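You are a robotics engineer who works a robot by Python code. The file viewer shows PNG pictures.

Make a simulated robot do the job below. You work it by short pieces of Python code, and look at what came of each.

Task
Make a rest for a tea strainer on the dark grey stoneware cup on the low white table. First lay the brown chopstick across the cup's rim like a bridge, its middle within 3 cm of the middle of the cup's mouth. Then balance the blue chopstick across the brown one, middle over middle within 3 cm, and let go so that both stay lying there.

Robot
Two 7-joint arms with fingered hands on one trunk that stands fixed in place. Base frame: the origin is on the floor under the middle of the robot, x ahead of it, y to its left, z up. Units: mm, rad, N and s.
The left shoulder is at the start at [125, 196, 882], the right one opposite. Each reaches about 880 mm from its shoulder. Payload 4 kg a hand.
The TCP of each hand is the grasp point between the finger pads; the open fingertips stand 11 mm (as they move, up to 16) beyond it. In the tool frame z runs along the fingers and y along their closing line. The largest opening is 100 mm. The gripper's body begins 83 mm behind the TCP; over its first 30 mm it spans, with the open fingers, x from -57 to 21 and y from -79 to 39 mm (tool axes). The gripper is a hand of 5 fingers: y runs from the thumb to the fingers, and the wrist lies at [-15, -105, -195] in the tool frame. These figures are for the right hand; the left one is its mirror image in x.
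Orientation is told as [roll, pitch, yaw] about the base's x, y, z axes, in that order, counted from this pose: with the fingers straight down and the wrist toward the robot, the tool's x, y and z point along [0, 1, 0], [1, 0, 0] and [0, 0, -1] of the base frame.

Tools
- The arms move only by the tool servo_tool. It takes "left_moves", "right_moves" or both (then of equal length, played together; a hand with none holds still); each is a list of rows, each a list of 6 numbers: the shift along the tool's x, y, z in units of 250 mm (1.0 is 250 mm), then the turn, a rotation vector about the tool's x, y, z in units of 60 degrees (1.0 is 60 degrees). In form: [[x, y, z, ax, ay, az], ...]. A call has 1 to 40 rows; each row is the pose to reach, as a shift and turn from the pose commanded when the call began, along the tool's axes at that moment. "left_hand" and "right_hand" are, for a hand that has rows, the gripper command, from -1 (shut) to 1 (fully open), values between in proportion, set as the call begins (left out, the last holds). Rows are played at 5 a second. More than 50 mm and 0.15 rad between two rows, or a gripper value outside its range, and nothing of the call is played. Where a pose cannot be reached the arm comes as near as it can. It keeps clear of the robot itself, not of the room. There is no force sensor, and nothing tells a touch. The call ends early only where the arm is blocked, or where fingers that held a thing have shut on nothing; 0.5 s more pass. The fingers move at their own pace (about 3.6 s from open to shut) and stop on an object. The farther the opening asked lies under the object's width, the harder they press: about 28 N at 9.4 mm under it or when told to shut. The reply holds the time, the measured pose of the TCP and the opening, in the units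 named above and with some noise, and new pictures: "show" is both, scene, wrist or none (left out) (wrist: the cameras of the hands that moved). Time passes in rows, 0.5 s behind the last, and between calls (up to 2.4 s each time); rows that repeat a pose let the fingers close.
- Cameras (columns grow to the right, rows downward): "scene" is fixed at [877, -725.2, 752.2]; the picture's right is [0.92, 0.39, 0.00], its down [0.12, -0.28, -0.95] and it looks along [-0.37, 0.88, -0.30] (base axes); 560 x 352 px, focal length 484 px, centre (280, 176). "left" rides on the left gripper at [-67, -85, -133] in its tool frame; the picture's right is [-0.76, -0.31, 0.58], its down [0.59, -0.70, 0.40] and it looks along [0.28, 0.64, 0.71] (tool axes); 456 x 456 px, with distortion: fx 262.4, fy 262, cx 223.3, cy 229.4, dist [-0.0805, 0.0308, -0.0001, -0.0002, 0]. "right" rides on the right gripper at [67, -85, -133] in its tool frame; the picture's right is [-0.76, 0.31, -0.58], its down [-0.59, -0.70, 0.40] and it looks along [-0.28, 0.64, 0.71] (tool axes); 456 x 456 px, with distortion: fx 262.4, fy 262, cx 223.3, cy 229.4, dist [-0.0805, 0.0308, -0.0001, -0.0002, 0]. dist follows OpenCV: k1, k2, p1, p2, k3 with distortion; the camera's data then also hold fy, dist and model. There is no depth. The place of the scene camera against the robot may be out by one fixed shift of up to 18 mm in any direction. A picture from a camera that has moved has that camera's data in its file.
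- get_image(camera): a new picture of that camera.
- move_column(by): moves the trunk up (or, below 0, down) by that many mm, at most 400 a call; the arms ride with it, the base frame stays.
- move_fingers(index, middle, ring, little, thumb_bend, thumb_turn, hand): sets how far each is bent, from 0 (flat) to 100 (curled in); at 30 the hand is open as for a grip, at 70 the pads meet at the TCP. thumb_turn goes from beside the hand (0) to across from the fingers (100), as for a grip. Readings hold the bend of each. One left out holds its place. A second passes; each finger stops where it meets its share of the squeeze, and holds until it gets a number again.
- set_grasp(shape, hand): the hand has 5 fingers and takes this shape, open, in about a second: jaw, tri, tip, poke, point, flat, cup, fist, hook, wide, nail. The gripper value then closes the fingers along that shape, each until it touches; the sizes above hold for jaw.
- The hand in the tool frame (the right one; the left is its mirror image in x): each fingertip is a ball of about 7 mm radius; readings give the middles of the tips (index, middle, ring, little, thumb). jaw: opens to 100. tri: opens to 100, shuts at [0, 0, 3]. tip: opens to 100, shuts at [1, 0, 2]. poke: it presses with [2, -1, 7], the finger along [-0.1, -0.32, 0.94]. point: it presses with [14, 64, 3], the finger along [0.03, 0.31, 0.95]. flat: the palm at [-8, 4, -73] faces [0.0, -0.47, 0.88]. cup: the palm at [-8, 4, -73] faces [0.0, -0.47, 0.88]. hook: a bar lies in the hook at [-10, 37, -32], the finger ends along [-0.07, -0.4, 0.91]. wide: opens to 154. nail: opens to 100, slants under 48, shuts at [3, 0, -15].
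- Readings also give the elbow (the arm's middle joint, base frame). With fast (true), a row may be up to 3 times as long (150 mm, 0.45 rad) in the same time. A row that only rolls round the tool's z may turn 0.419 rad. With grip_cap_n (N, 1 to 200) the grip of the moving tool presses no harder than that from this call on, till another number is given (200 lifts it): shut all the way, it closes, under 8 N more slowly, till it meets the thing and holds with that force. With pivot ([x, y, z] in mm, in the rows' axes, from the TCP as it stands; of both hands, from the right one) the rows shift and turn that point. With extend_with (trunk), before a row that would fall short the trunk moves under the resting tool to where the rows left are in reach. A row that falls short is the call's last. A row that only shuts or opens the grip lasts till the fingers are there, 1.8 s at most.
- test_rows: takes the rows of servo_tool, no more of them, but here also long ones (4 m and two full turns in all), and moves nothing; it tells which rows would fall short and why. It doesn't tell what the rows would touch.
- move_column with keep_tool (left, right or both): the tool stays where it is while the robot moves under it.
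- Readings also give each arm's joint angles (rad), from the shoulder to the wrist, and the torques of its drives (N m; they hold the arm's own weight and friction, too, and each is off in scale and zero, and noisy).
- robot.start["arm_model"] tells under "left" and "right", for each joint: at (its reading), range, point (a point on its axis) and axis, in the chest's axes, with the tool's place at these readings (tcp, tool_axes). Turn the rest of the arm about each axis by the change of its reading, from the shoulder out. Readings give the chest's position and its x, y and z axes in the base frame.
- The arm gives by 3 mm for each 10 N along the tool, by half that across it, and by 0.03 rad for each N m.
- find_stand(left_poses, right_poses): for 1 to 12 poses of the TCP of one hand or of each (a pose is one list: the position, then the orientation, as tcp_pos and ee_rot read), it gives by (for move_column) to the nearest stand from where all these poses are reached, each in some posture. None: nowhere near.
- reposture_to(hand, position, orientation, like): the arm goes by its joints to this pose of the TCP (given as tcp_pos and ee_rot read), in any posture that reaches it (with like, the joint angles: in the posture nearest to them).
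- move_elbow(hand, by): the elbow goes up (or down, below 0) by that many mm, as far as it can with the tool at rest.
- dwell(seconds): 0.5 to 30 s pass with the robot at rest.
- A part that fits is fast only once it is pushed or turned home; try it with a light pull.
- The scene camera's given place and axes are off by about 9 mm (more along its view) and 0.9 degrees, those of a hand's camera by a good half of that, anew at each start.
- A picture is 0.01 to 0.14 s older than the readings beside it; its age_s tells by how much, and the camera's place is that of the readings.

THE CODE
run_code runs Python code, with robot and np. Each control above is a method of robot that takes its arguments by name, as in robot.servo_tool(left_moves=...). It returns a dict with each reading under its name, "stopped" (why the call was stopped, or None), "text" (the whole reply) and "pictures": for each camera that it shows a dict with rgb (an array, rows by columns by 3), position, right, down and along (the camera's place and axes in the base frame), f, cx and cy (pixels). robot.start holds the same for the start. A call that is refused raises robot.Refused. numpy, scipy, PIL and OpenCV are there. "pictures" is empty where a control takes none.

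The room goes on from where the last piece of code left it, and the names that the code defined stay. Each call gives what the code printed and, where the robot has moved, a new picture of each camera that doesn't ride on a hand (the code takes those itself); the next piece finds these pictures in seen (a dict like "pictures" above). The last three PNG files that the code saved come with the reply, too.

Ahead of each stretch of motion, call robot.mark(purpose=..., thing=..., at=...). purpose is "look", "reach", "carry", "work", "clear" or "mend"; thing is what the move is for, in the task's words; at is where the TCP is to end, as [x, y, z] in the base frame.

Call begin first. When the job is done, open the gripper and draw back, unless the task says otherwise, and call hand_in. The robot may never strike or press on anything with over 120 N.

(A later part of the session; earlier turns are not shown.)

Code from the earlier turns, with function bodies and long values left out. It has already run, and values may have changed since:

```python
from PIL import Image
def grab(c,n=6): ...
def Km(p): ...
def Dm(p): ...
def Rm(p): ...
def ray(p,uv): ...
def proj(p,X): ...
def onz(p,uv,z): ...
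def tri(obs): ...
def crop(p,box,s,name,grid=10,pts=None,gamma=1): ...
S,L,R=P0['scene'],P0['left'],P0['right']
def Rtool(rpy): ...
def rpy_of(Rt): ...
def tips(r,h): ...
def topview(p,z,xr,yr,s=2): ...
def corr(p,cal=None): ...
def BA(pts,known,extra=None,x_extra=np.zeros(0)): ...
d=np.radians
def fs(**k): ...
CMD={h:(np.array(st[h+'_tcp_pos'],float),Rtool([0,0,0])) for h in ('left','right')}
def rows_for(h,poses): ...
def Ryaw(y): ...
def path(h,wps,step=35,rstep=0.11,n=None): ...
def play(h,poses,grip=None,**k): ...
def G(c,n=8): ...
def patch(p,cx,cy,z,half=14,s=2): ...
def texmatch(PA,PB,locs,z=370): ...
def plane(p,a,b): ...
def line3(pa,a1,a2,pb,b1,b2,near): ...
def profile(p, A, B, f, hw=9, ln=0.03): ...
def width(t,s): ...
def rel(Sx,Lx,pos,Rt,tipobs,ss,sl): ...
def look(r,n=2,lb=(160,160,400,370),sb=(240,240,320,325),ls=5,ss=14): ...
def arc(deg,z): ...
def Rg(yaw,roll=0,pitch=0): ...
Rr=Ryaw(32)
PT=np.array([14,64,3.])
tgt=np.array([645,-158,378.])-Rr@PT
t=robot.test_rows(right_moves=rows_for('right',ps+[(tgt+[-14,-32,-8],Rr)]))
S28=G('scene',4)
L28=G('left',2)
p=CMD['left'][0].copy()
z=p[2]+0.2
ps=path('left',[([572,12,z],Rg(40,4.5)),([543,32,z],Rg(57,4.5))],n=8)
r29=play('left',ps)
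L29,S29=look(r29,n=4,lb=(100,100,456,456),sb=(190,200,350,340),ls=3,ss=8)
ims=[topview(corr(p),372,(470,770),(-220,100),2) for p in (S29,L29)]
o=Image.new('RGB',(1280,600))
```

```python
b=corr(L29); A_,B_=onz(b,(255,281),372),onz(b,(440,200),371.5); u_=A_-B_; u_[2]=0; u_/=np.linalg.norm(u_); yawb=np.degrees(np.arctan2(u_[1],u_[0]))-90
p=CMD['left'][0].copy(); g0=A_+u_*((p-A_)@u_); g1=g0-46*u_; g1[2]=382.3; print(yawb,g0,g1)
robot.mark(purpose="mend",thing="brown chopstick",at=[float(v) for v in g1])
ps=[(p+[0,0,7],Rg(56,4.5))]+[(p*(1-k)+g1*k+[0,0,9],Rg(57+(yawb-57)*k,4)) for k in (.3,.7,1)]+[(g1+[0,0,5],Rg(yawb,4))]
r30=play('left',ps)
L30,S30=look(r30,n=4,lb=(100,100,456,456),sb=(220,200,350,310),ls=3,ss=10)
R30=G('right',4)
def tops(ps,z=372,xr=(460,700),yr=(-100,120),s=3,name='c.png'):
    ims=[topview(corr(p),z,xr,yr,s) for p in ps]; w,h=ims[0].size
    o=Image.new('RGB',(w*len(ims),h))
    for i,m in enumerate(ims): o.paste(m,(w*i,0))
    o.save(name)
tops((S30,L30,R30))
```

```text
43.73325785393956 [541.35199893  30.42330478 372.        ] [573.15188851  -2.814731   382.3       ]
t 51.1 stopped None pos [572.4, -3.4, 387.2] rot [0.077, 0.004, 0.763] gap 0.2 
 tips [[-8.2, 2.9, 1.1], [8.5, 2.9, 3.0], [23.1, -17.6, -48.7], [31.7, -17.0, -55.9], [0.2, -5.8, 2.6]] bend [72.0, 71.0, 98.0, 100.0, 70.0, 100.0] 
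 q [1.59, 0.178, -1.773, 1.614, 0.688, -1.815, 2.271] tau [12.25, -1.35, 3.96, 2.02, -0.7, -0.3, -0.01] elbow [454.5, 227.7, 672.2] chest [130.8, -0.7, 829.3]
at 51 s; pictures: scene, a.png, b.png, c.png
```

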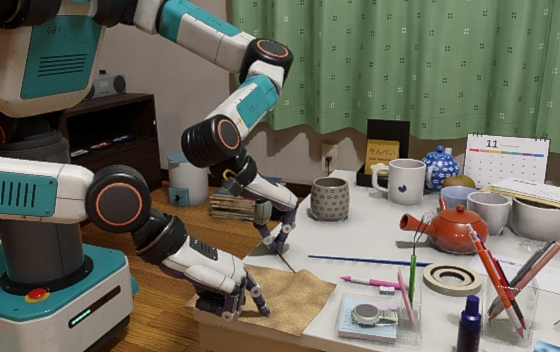

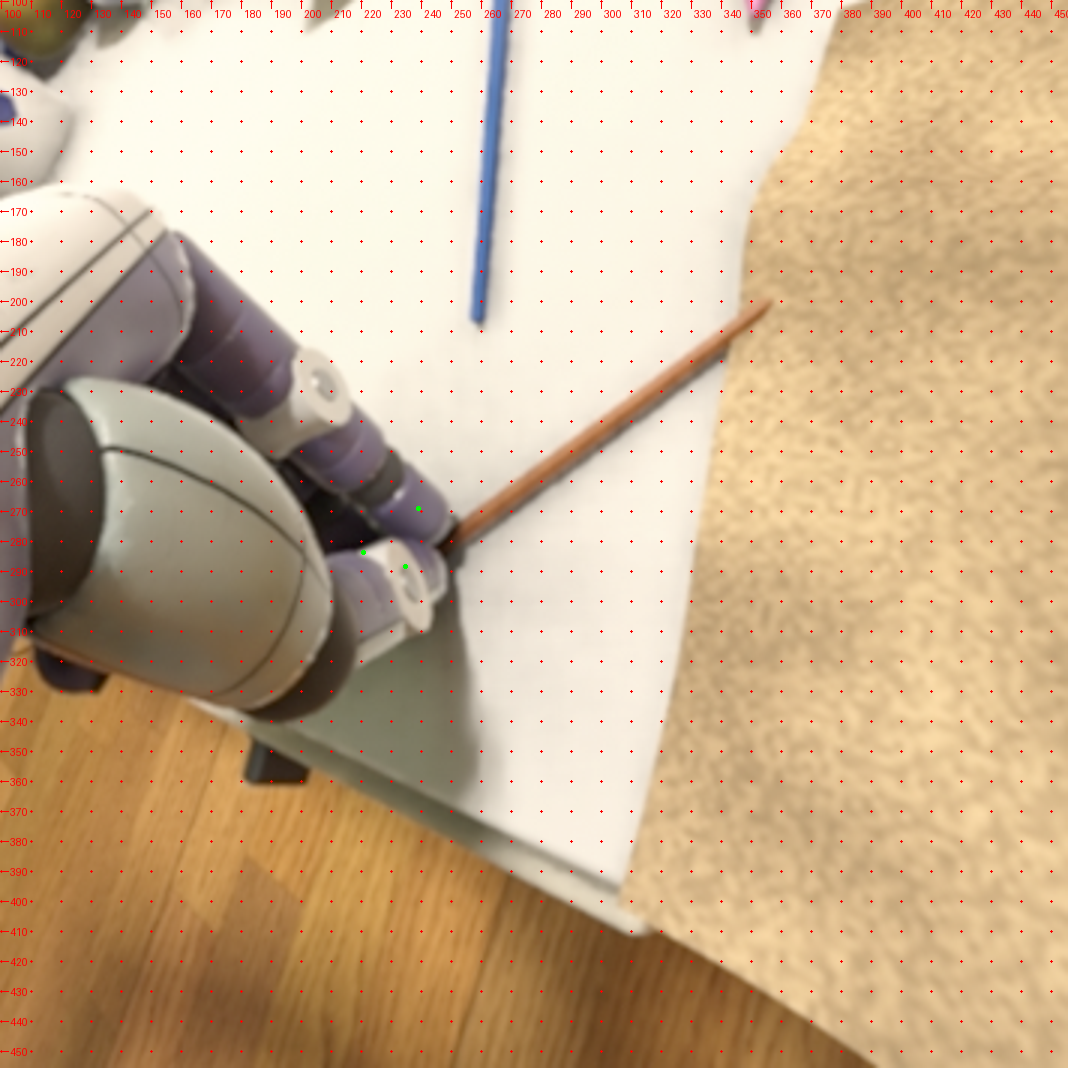

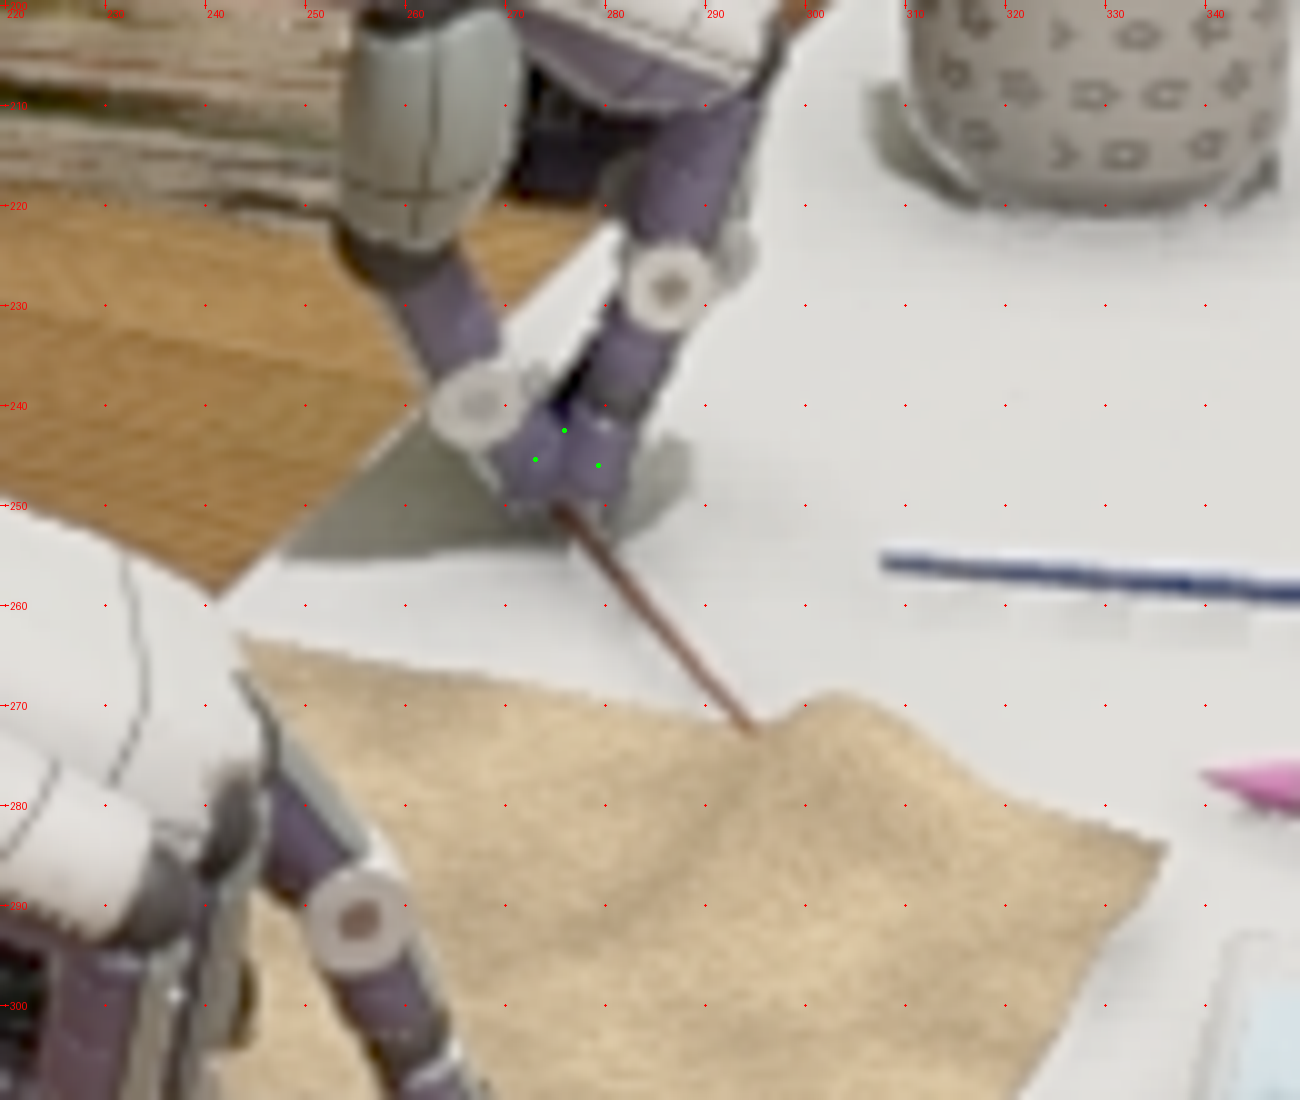

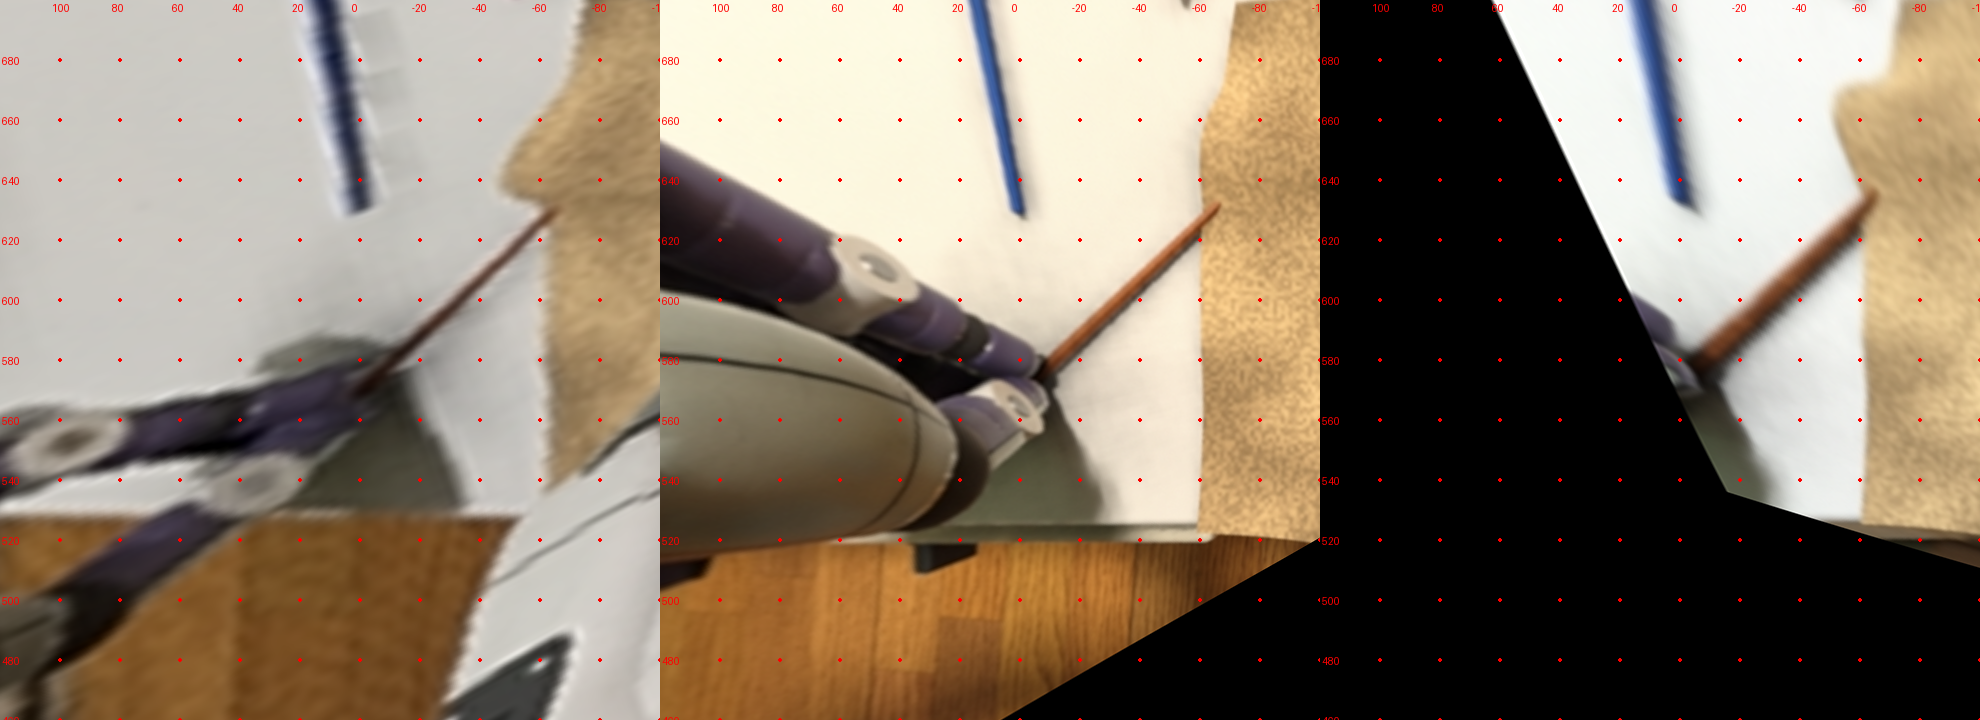

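```python
z=382.3; g=CMD['left'][0].copy(); g[2]=z
ps=[(g,Rg(44,4))]; q=g.copy()
for st_,yaw,dirn in ((4,44,134),(8,44,134),(9,46,135),(9,50,138),(8,54,142),(4,57,146)):
    q=q+st_*np.array([np.cos(d(dirn)),np.sin(d(dirn)),0]); ps.append((q.copy(),Rg(yaw,4)))
print(q)
robot.mark(purpose="mend",thing="brown chopstick",at=[float(v) for v in q])
r31=play('left',ps)
L31,S31=look(r31,n=4,lb=(100,100,456,456),sb=(220,200,350,310),ls=3,ss=10)
R31=G('right',4); tops((S31,L31,R31))
```

```text
[542.14348729  25.36554651 382.3       ]
t 53.0 stopped None pos [542.2, 25.1, 384.1] rot [0.064, 0.0, 0.995] gap 0.2 
 tips [[-8.2, 2.9, 1.1], [8.5, 2.9, 3.0], [23.1, -17.6, -48.7], [31.7, -17.0, -55.9], [0.2, -5.8, 2.6]] bend [72.0, 72.0, 98.0, 100.0, 70.0, 100.0] 
 q [1.525, 0.232, -1.723, 1.682, 0.723, -1.943, 2.478] tau [9.96, -1.65, 2.89, 2.3, -0.04, -0.25, 0.01] elbow [445.3, 247.8, 652.7] chest [130.5, -0.8, 829.5]
at 53 s; pictures: scene, a.png, b.png, c.png
```

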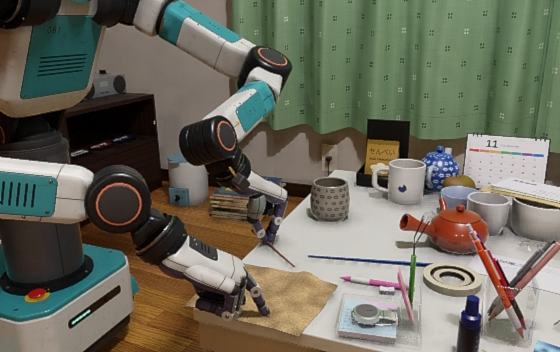

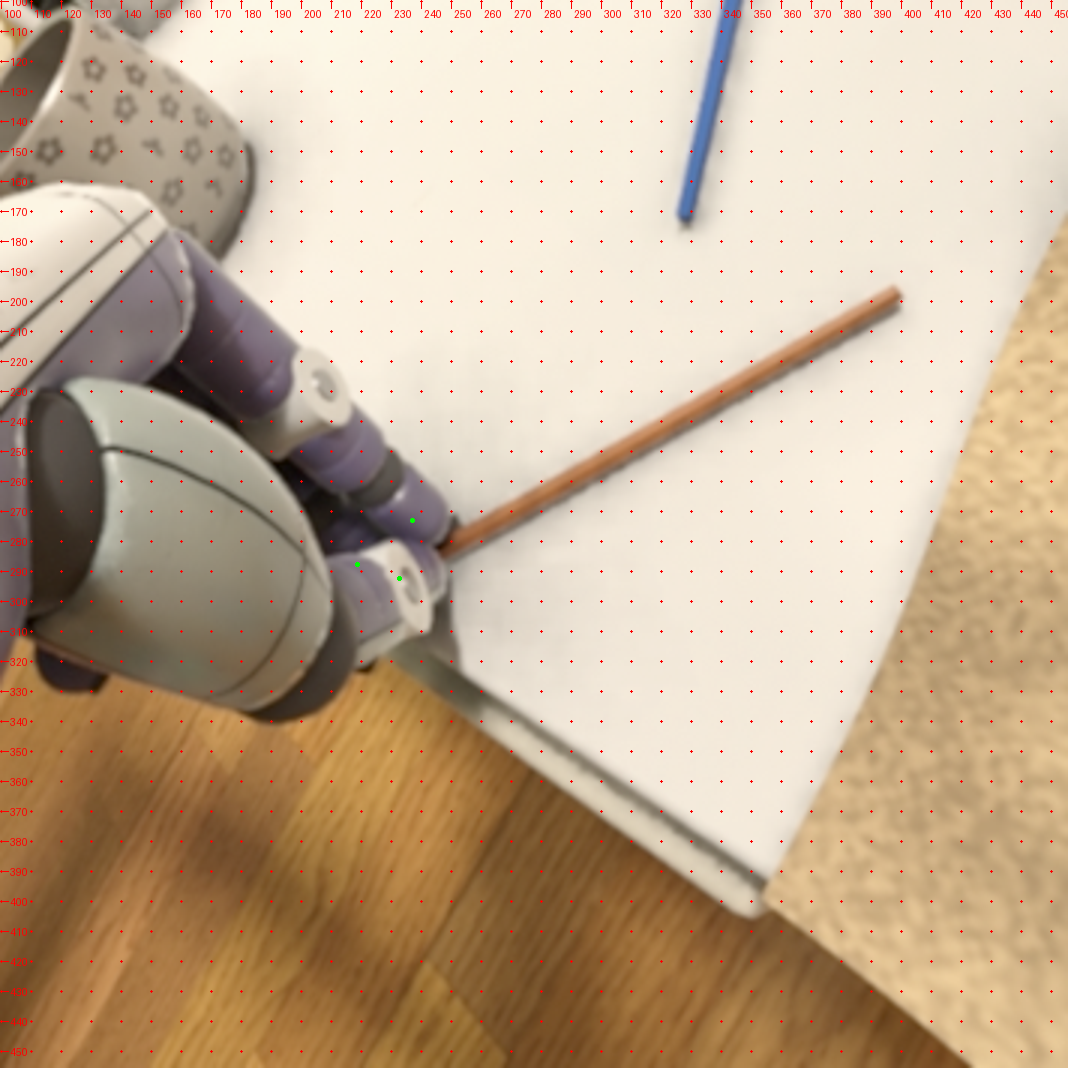

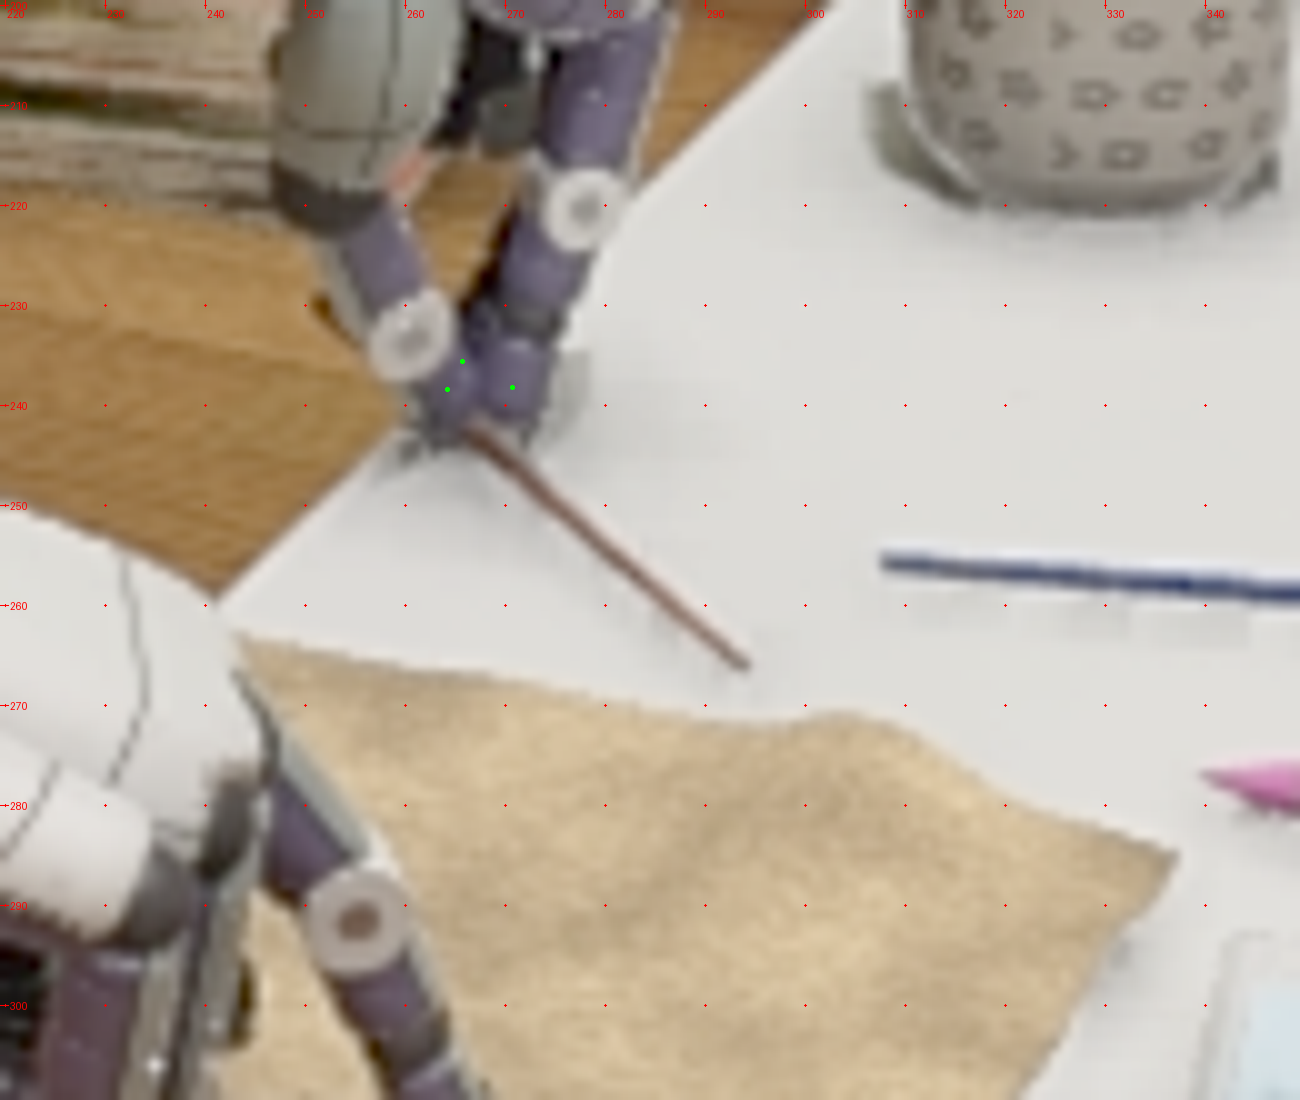

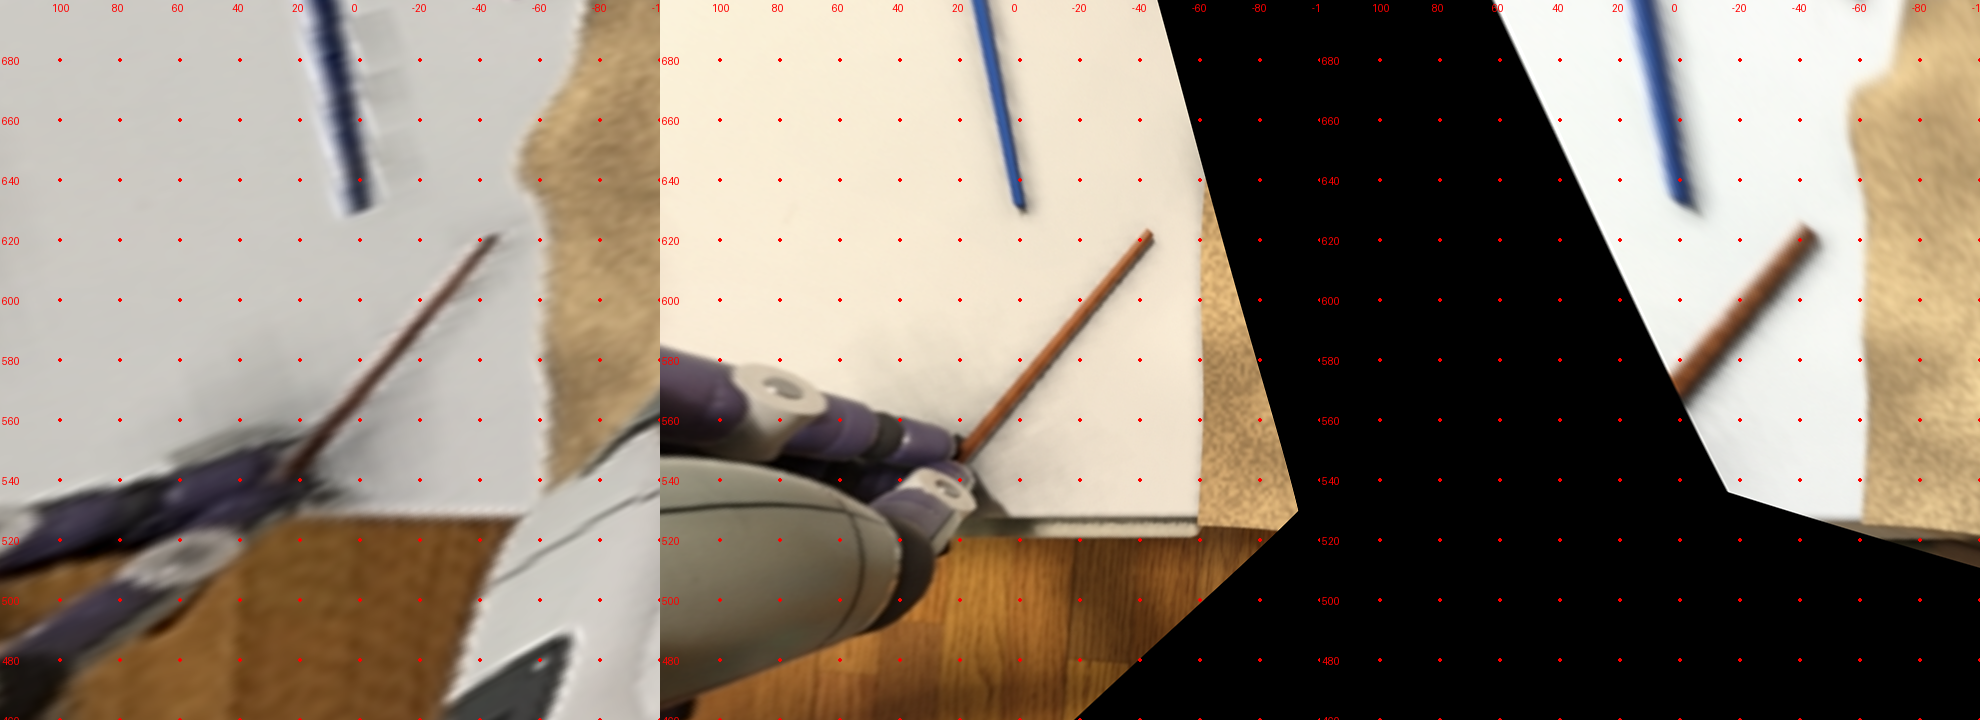

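```python
def play2(pl,pr,gl=None,**k):
    a={'left_moves':rows_for('left',pl),'right_moves':rows_for('right',pr)}
    if gl is not None: a['left_hand']=float(gl)
    r=robot.servo_tool(**a,**k)
    if r['stopped'] is None: CMD['left']=(np.array(pl[-1][0],float),pl[-1][1]); CMD['right']=(np.array(pr[-1][0],float),pr[-1][1])
    print(r['text']); return r
u_=np.array([np.cos(d(140.3)),np.sin(d(140.3)),0]); p=CMD['left'][0]+5*u_
robot.mark(purpose="mend",thing="brown chopstick",at=[float(v) for v in p+[0,0,8]])
r32a=play('left',[(p-2*u_,Rg(57,4)),(p,Rg(57,4)),(p+[0,0,3],Rg(57,4)),(p+[0,0,8],Rg(57,4))])
g=p+43*u_; g[2]=386
pl=[(p*(1-k)+g*k+[0,0,dz],Rg(57-6.7*k,4-2*k)) for k,dz in ((.15,8),(.45,8),(.75,7),(.95,4),(1,0))]
pr=path('right',[(CMD['right'][0]+[-3,-6,35],Ryaw(30)),(CMD['right'][0]+[-20,-50,100],Ryaw(20))],n=5)
robot.mark(purpose="reach",thing="brown chopstick",at=[float(g[0]),float(g[1]),374.5])
r32=play2(pl,pr,gl=-0.75,grip_cap_n=200)
L32,S32=look(r32,n=6,lb=(100,100,456,456),sb=(215,195,325,285),ls=3,ss=12)
tops((S32,L32))
```

```text
t 54.1 stopped None pos [537.0, 29.0, 390.4] rot [0.065, 0.002, 0.995] gap 0.2 
 tips [[-8.2, 2.9, 1.1], [8.5, 2.9, 3.0], [23.1, -17.6, -48.7], [31.7, -17.0, -55.9], [0.2, -5.8, 2.6]] bend [72.0, 72.0, 98.0, 100.0, 70.0, 100.0] 
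 q [1.56, 0.243, -1.749, 1.721, 0.763, -1.943, 2.512] tau [11.64, -1.07, 4.0, 1.97, -0.26, -0.43, 0.01] elbow [451.7, 249.6, 665.1] chest [131.0, -0.7, 828.6]
t: 55.5
left_tcp_pos: [505.7, 56.3, 386.3]
left_ee_rot: [0.038, 0.003, 0.874]
left_finger_gap: 12.8
left_shape: tri
left_bend: [64.0, 66.0, 93.0, 96.0, 65.0, 100.0]
left_fingertips: [[-9.1, 14.2, 3.8], [9.1, 12.5, 2.8], [24.3, -16.7, -39.8], [33.1, -16.3, -48.4], [0.0, -14.5, 3.0]]
left_joint angles: [1.548, 0.36, -1.813, 1.925, 0.668, -1.925, 2.519]
left_joint torques: [10.49, -0.48, 3.51, 2.5, -0.33, -0.41, 0.01]
left_elbow: [441.4, 289.5, 661.5]
right_tcp_pos: [565.4, -284.6, 472.9]
right_ee_rot: [-0.001, 0.002, 0.349]
right_finger_gap: 92.9
right_shape: point
right_bend: [27.0, 100.0, 100.0, 100.0, 100.0, 87.0]
right_fingertips: [[14.4, 61.7, -4.4], [-9.8, -18.7, -45.1], [-22.5, -22.3, -51.4], [-34.5, -18.9, -54.9], [17.6, 30.2, -25.5]]
right_joint angles: [0.925, 1.292, -0.819, 2.1, -2.26, 0.838, -2.627]
right_joint torques: [9.95, 9.37, 8.43, 2.46, -0.24, -0.48, -0.12]
right_elbow: [217.3, -521.4, 726.4]
left joints allow a turn about the tool's z of: [2.094, -0.524]
right joints allow a turn about the tool's z of: [1.396, -0.175]
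trunk travel left (down, up): [-26.0, 721.0]
chest position: [131.2, -0.8, 828.6]
chest axes: [[0.8993, 0.0001, -0.4373], [0.0, 1.0, 0.0002], [0.4373, -0.0001, 0.8993]]
at 56 s; pictures: scene, a.png, b.png, c.png
```

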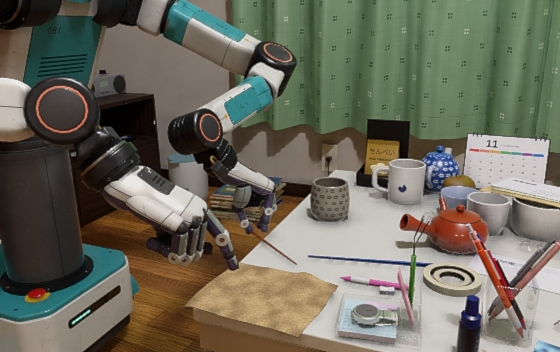

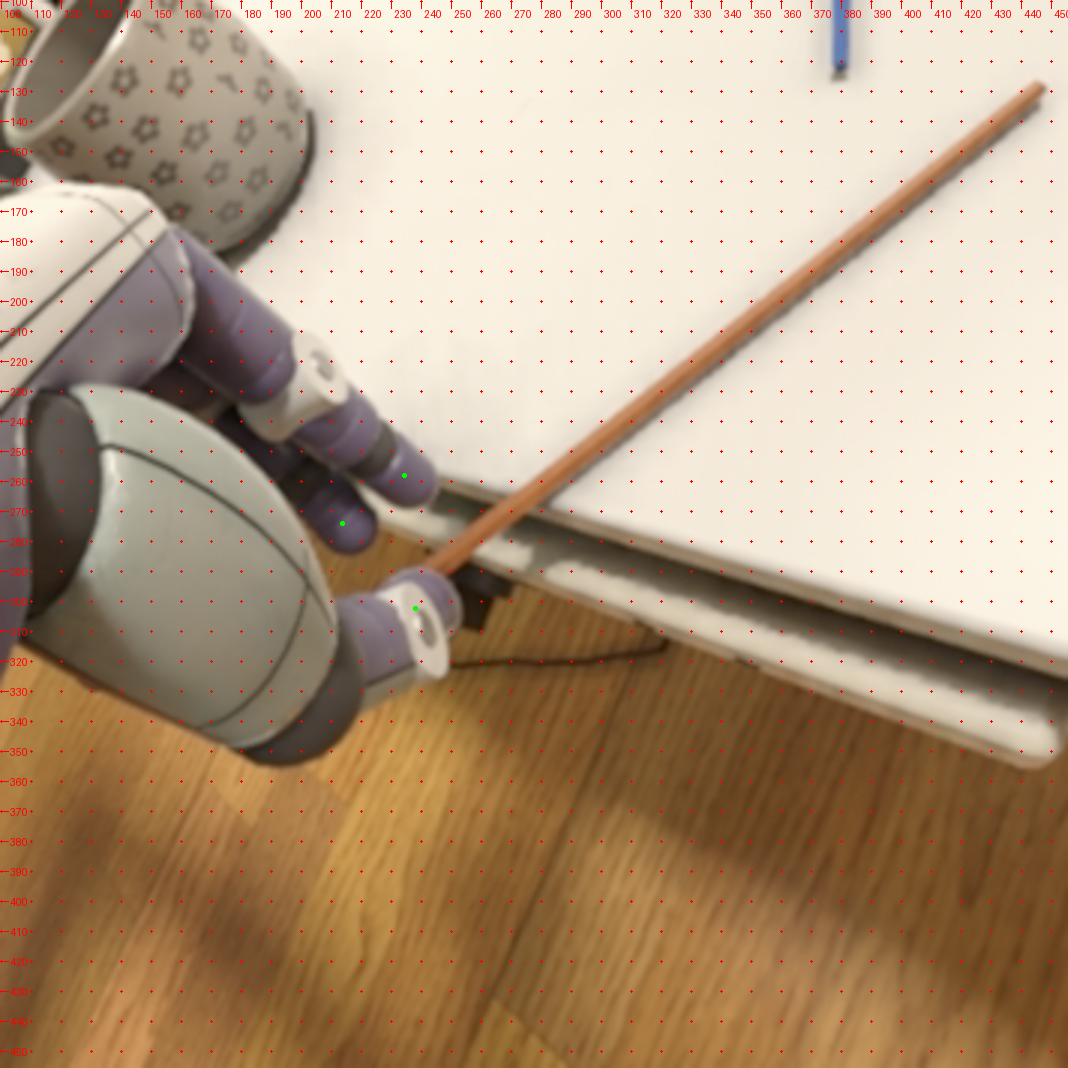

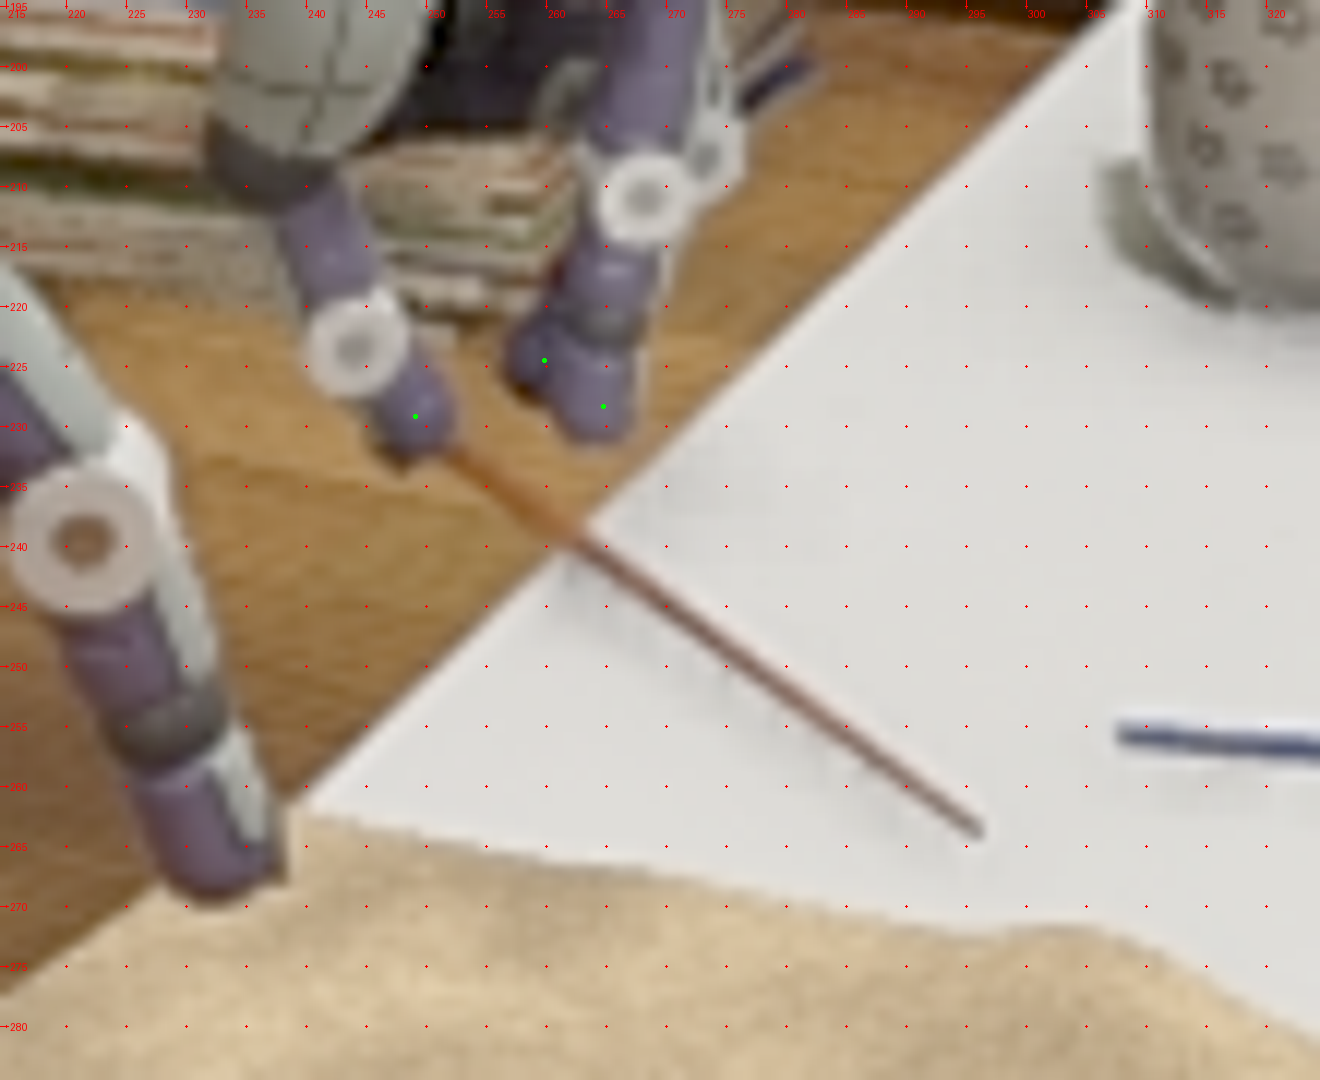

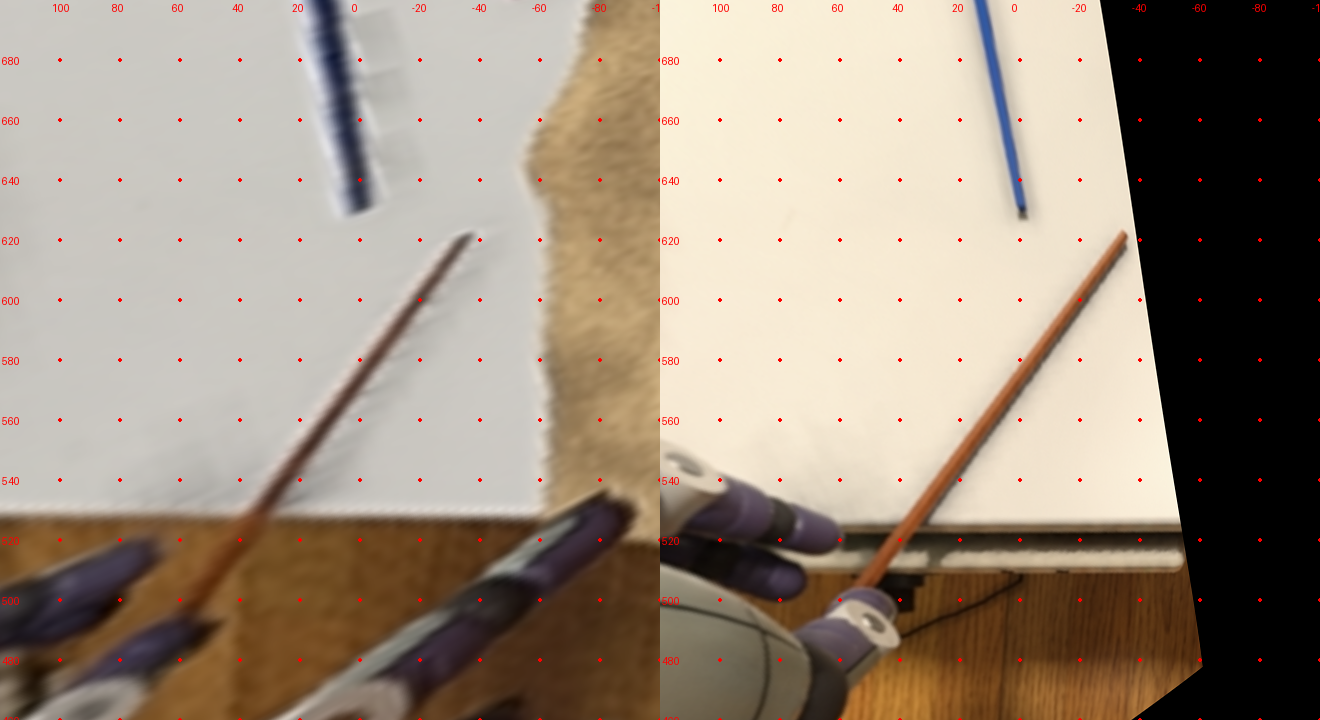

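```python
b=corr(L32); tipB,A_=onz(b,(447,128.5),371.4),onz(b,(247,286),372.1); u_=A_-tipB; u_[2]=0; u_/=np.linalg.norm(u_); yawb=np.degrees(np.arctan2(u_[1],u_[0]))-90
g=tipB+(167-17.5)*u_; g[2]=374.5; Rb=Rg(yawb,2); print(tipB,yawb,g)
robot.mark(purpose="reach",thing="brown chopstick",at=[float(v) for v in g])
r33=play('left',[(g+[0,0,11],Rb),(g+[0,0,8],Rb),(g+[0,0,3],Rb),(g,Rb)],grip=-0.81)
L33,S33=look(r33,n=4,lb=(190,220,300,330),sb=(230,210,280,260),ls=10,ss=20)
```

```text
[622.34985491 -35.03902749 371.4       ] 53.170842738058866 [502.68610362  54.5759078  374.5       ]
t 56.8 stopped None pos [503.2, 55.9, 375.4] rot [0.039, 0.003, 0.931] gap 8.3 
 tips [[-8.0, 10.2, 2.7], [8.5, 9.1, 3.8], [23.5, -17.8, -43.3], [32.1, -17.2, -53.5], [-0.2, -7.3, 0.8]] bend [68.0, 69.0, 95.0, 98.0, 67.0, 100.0] 
 q [1.525, 0.342, -1.817, 1.885, 0.675, -1.925, 2.562] tau [10.48, -0.07, 3.67, 2.27, -0.45, -0.43, 0.05] elbow [437.5, 284.5, 652.5] chest [131.1, -0.8, 828.9]
at 57 s; pictures: scene, a.png, b.png
```

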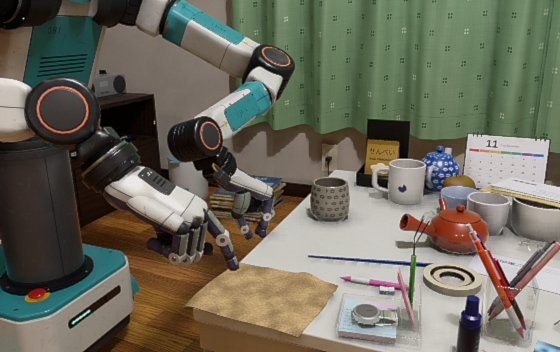

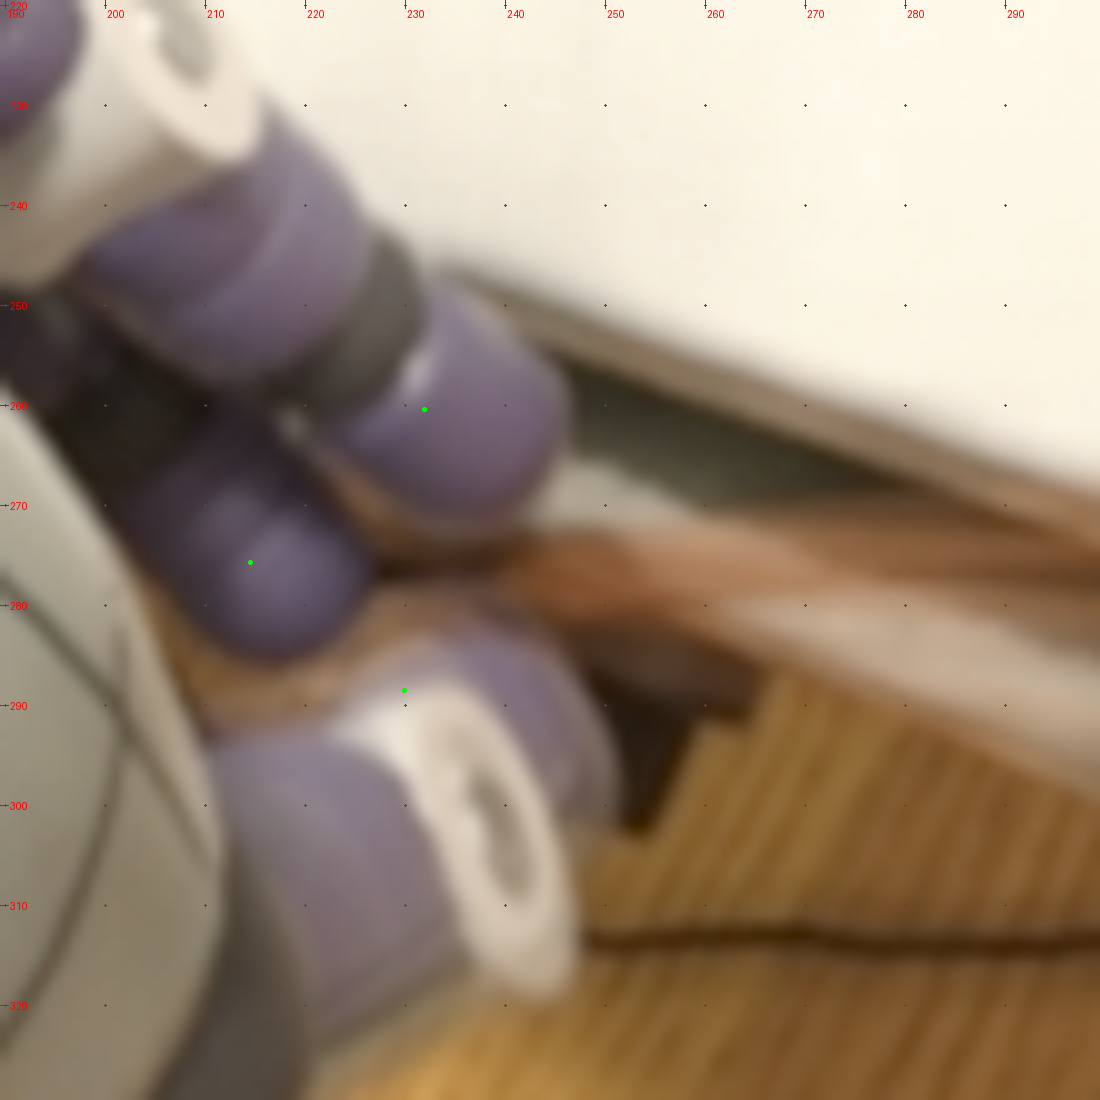

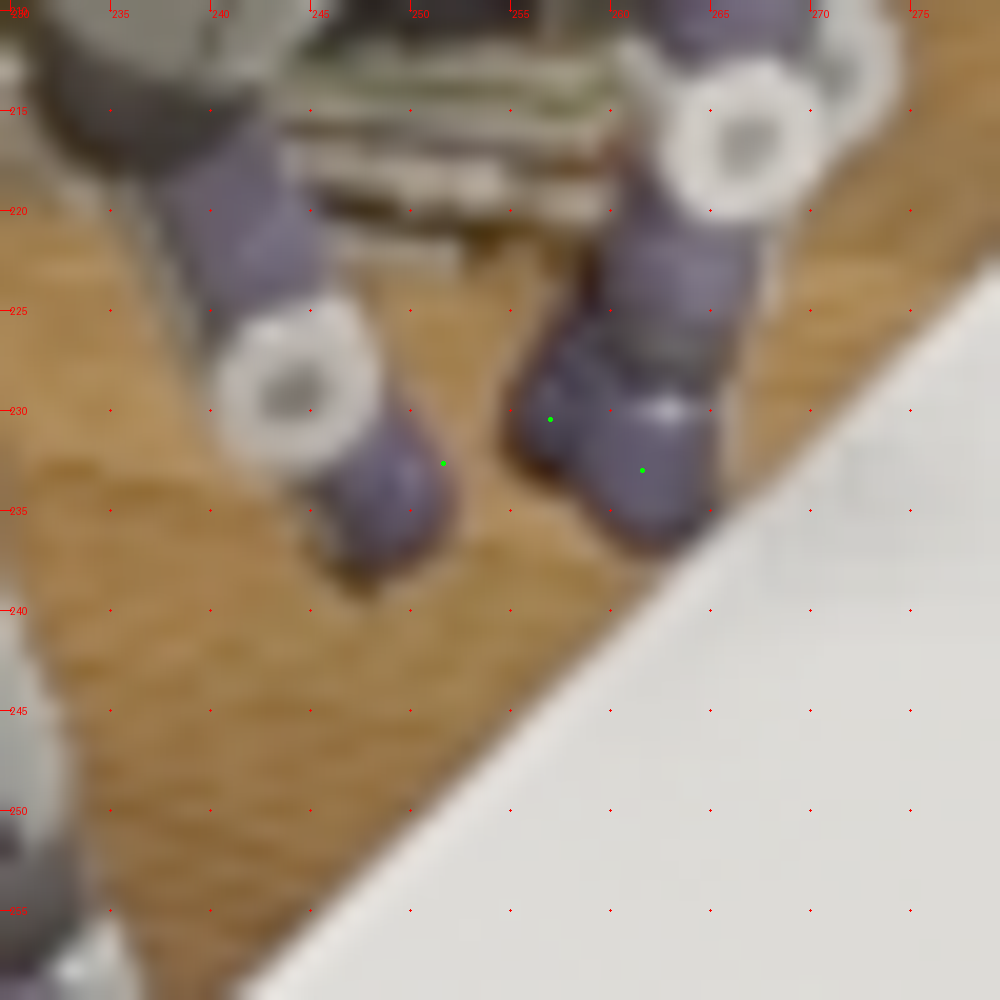

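```python
L34=G('left',8);S34=G('scene',8);R34=G('right',8)
crop(L34,(0,0,456,456),3,'a.png',grid=20,gamma=.7)
crop(S34,(0,0,560,352),3,'b.png',grid=20,gamma=.7)
crop(R34,(0,0,456,456),3,'c.png',grid=20,gamma=.7)
```

```text
at 58 s; pictures: a.png, b.png, c.png
```

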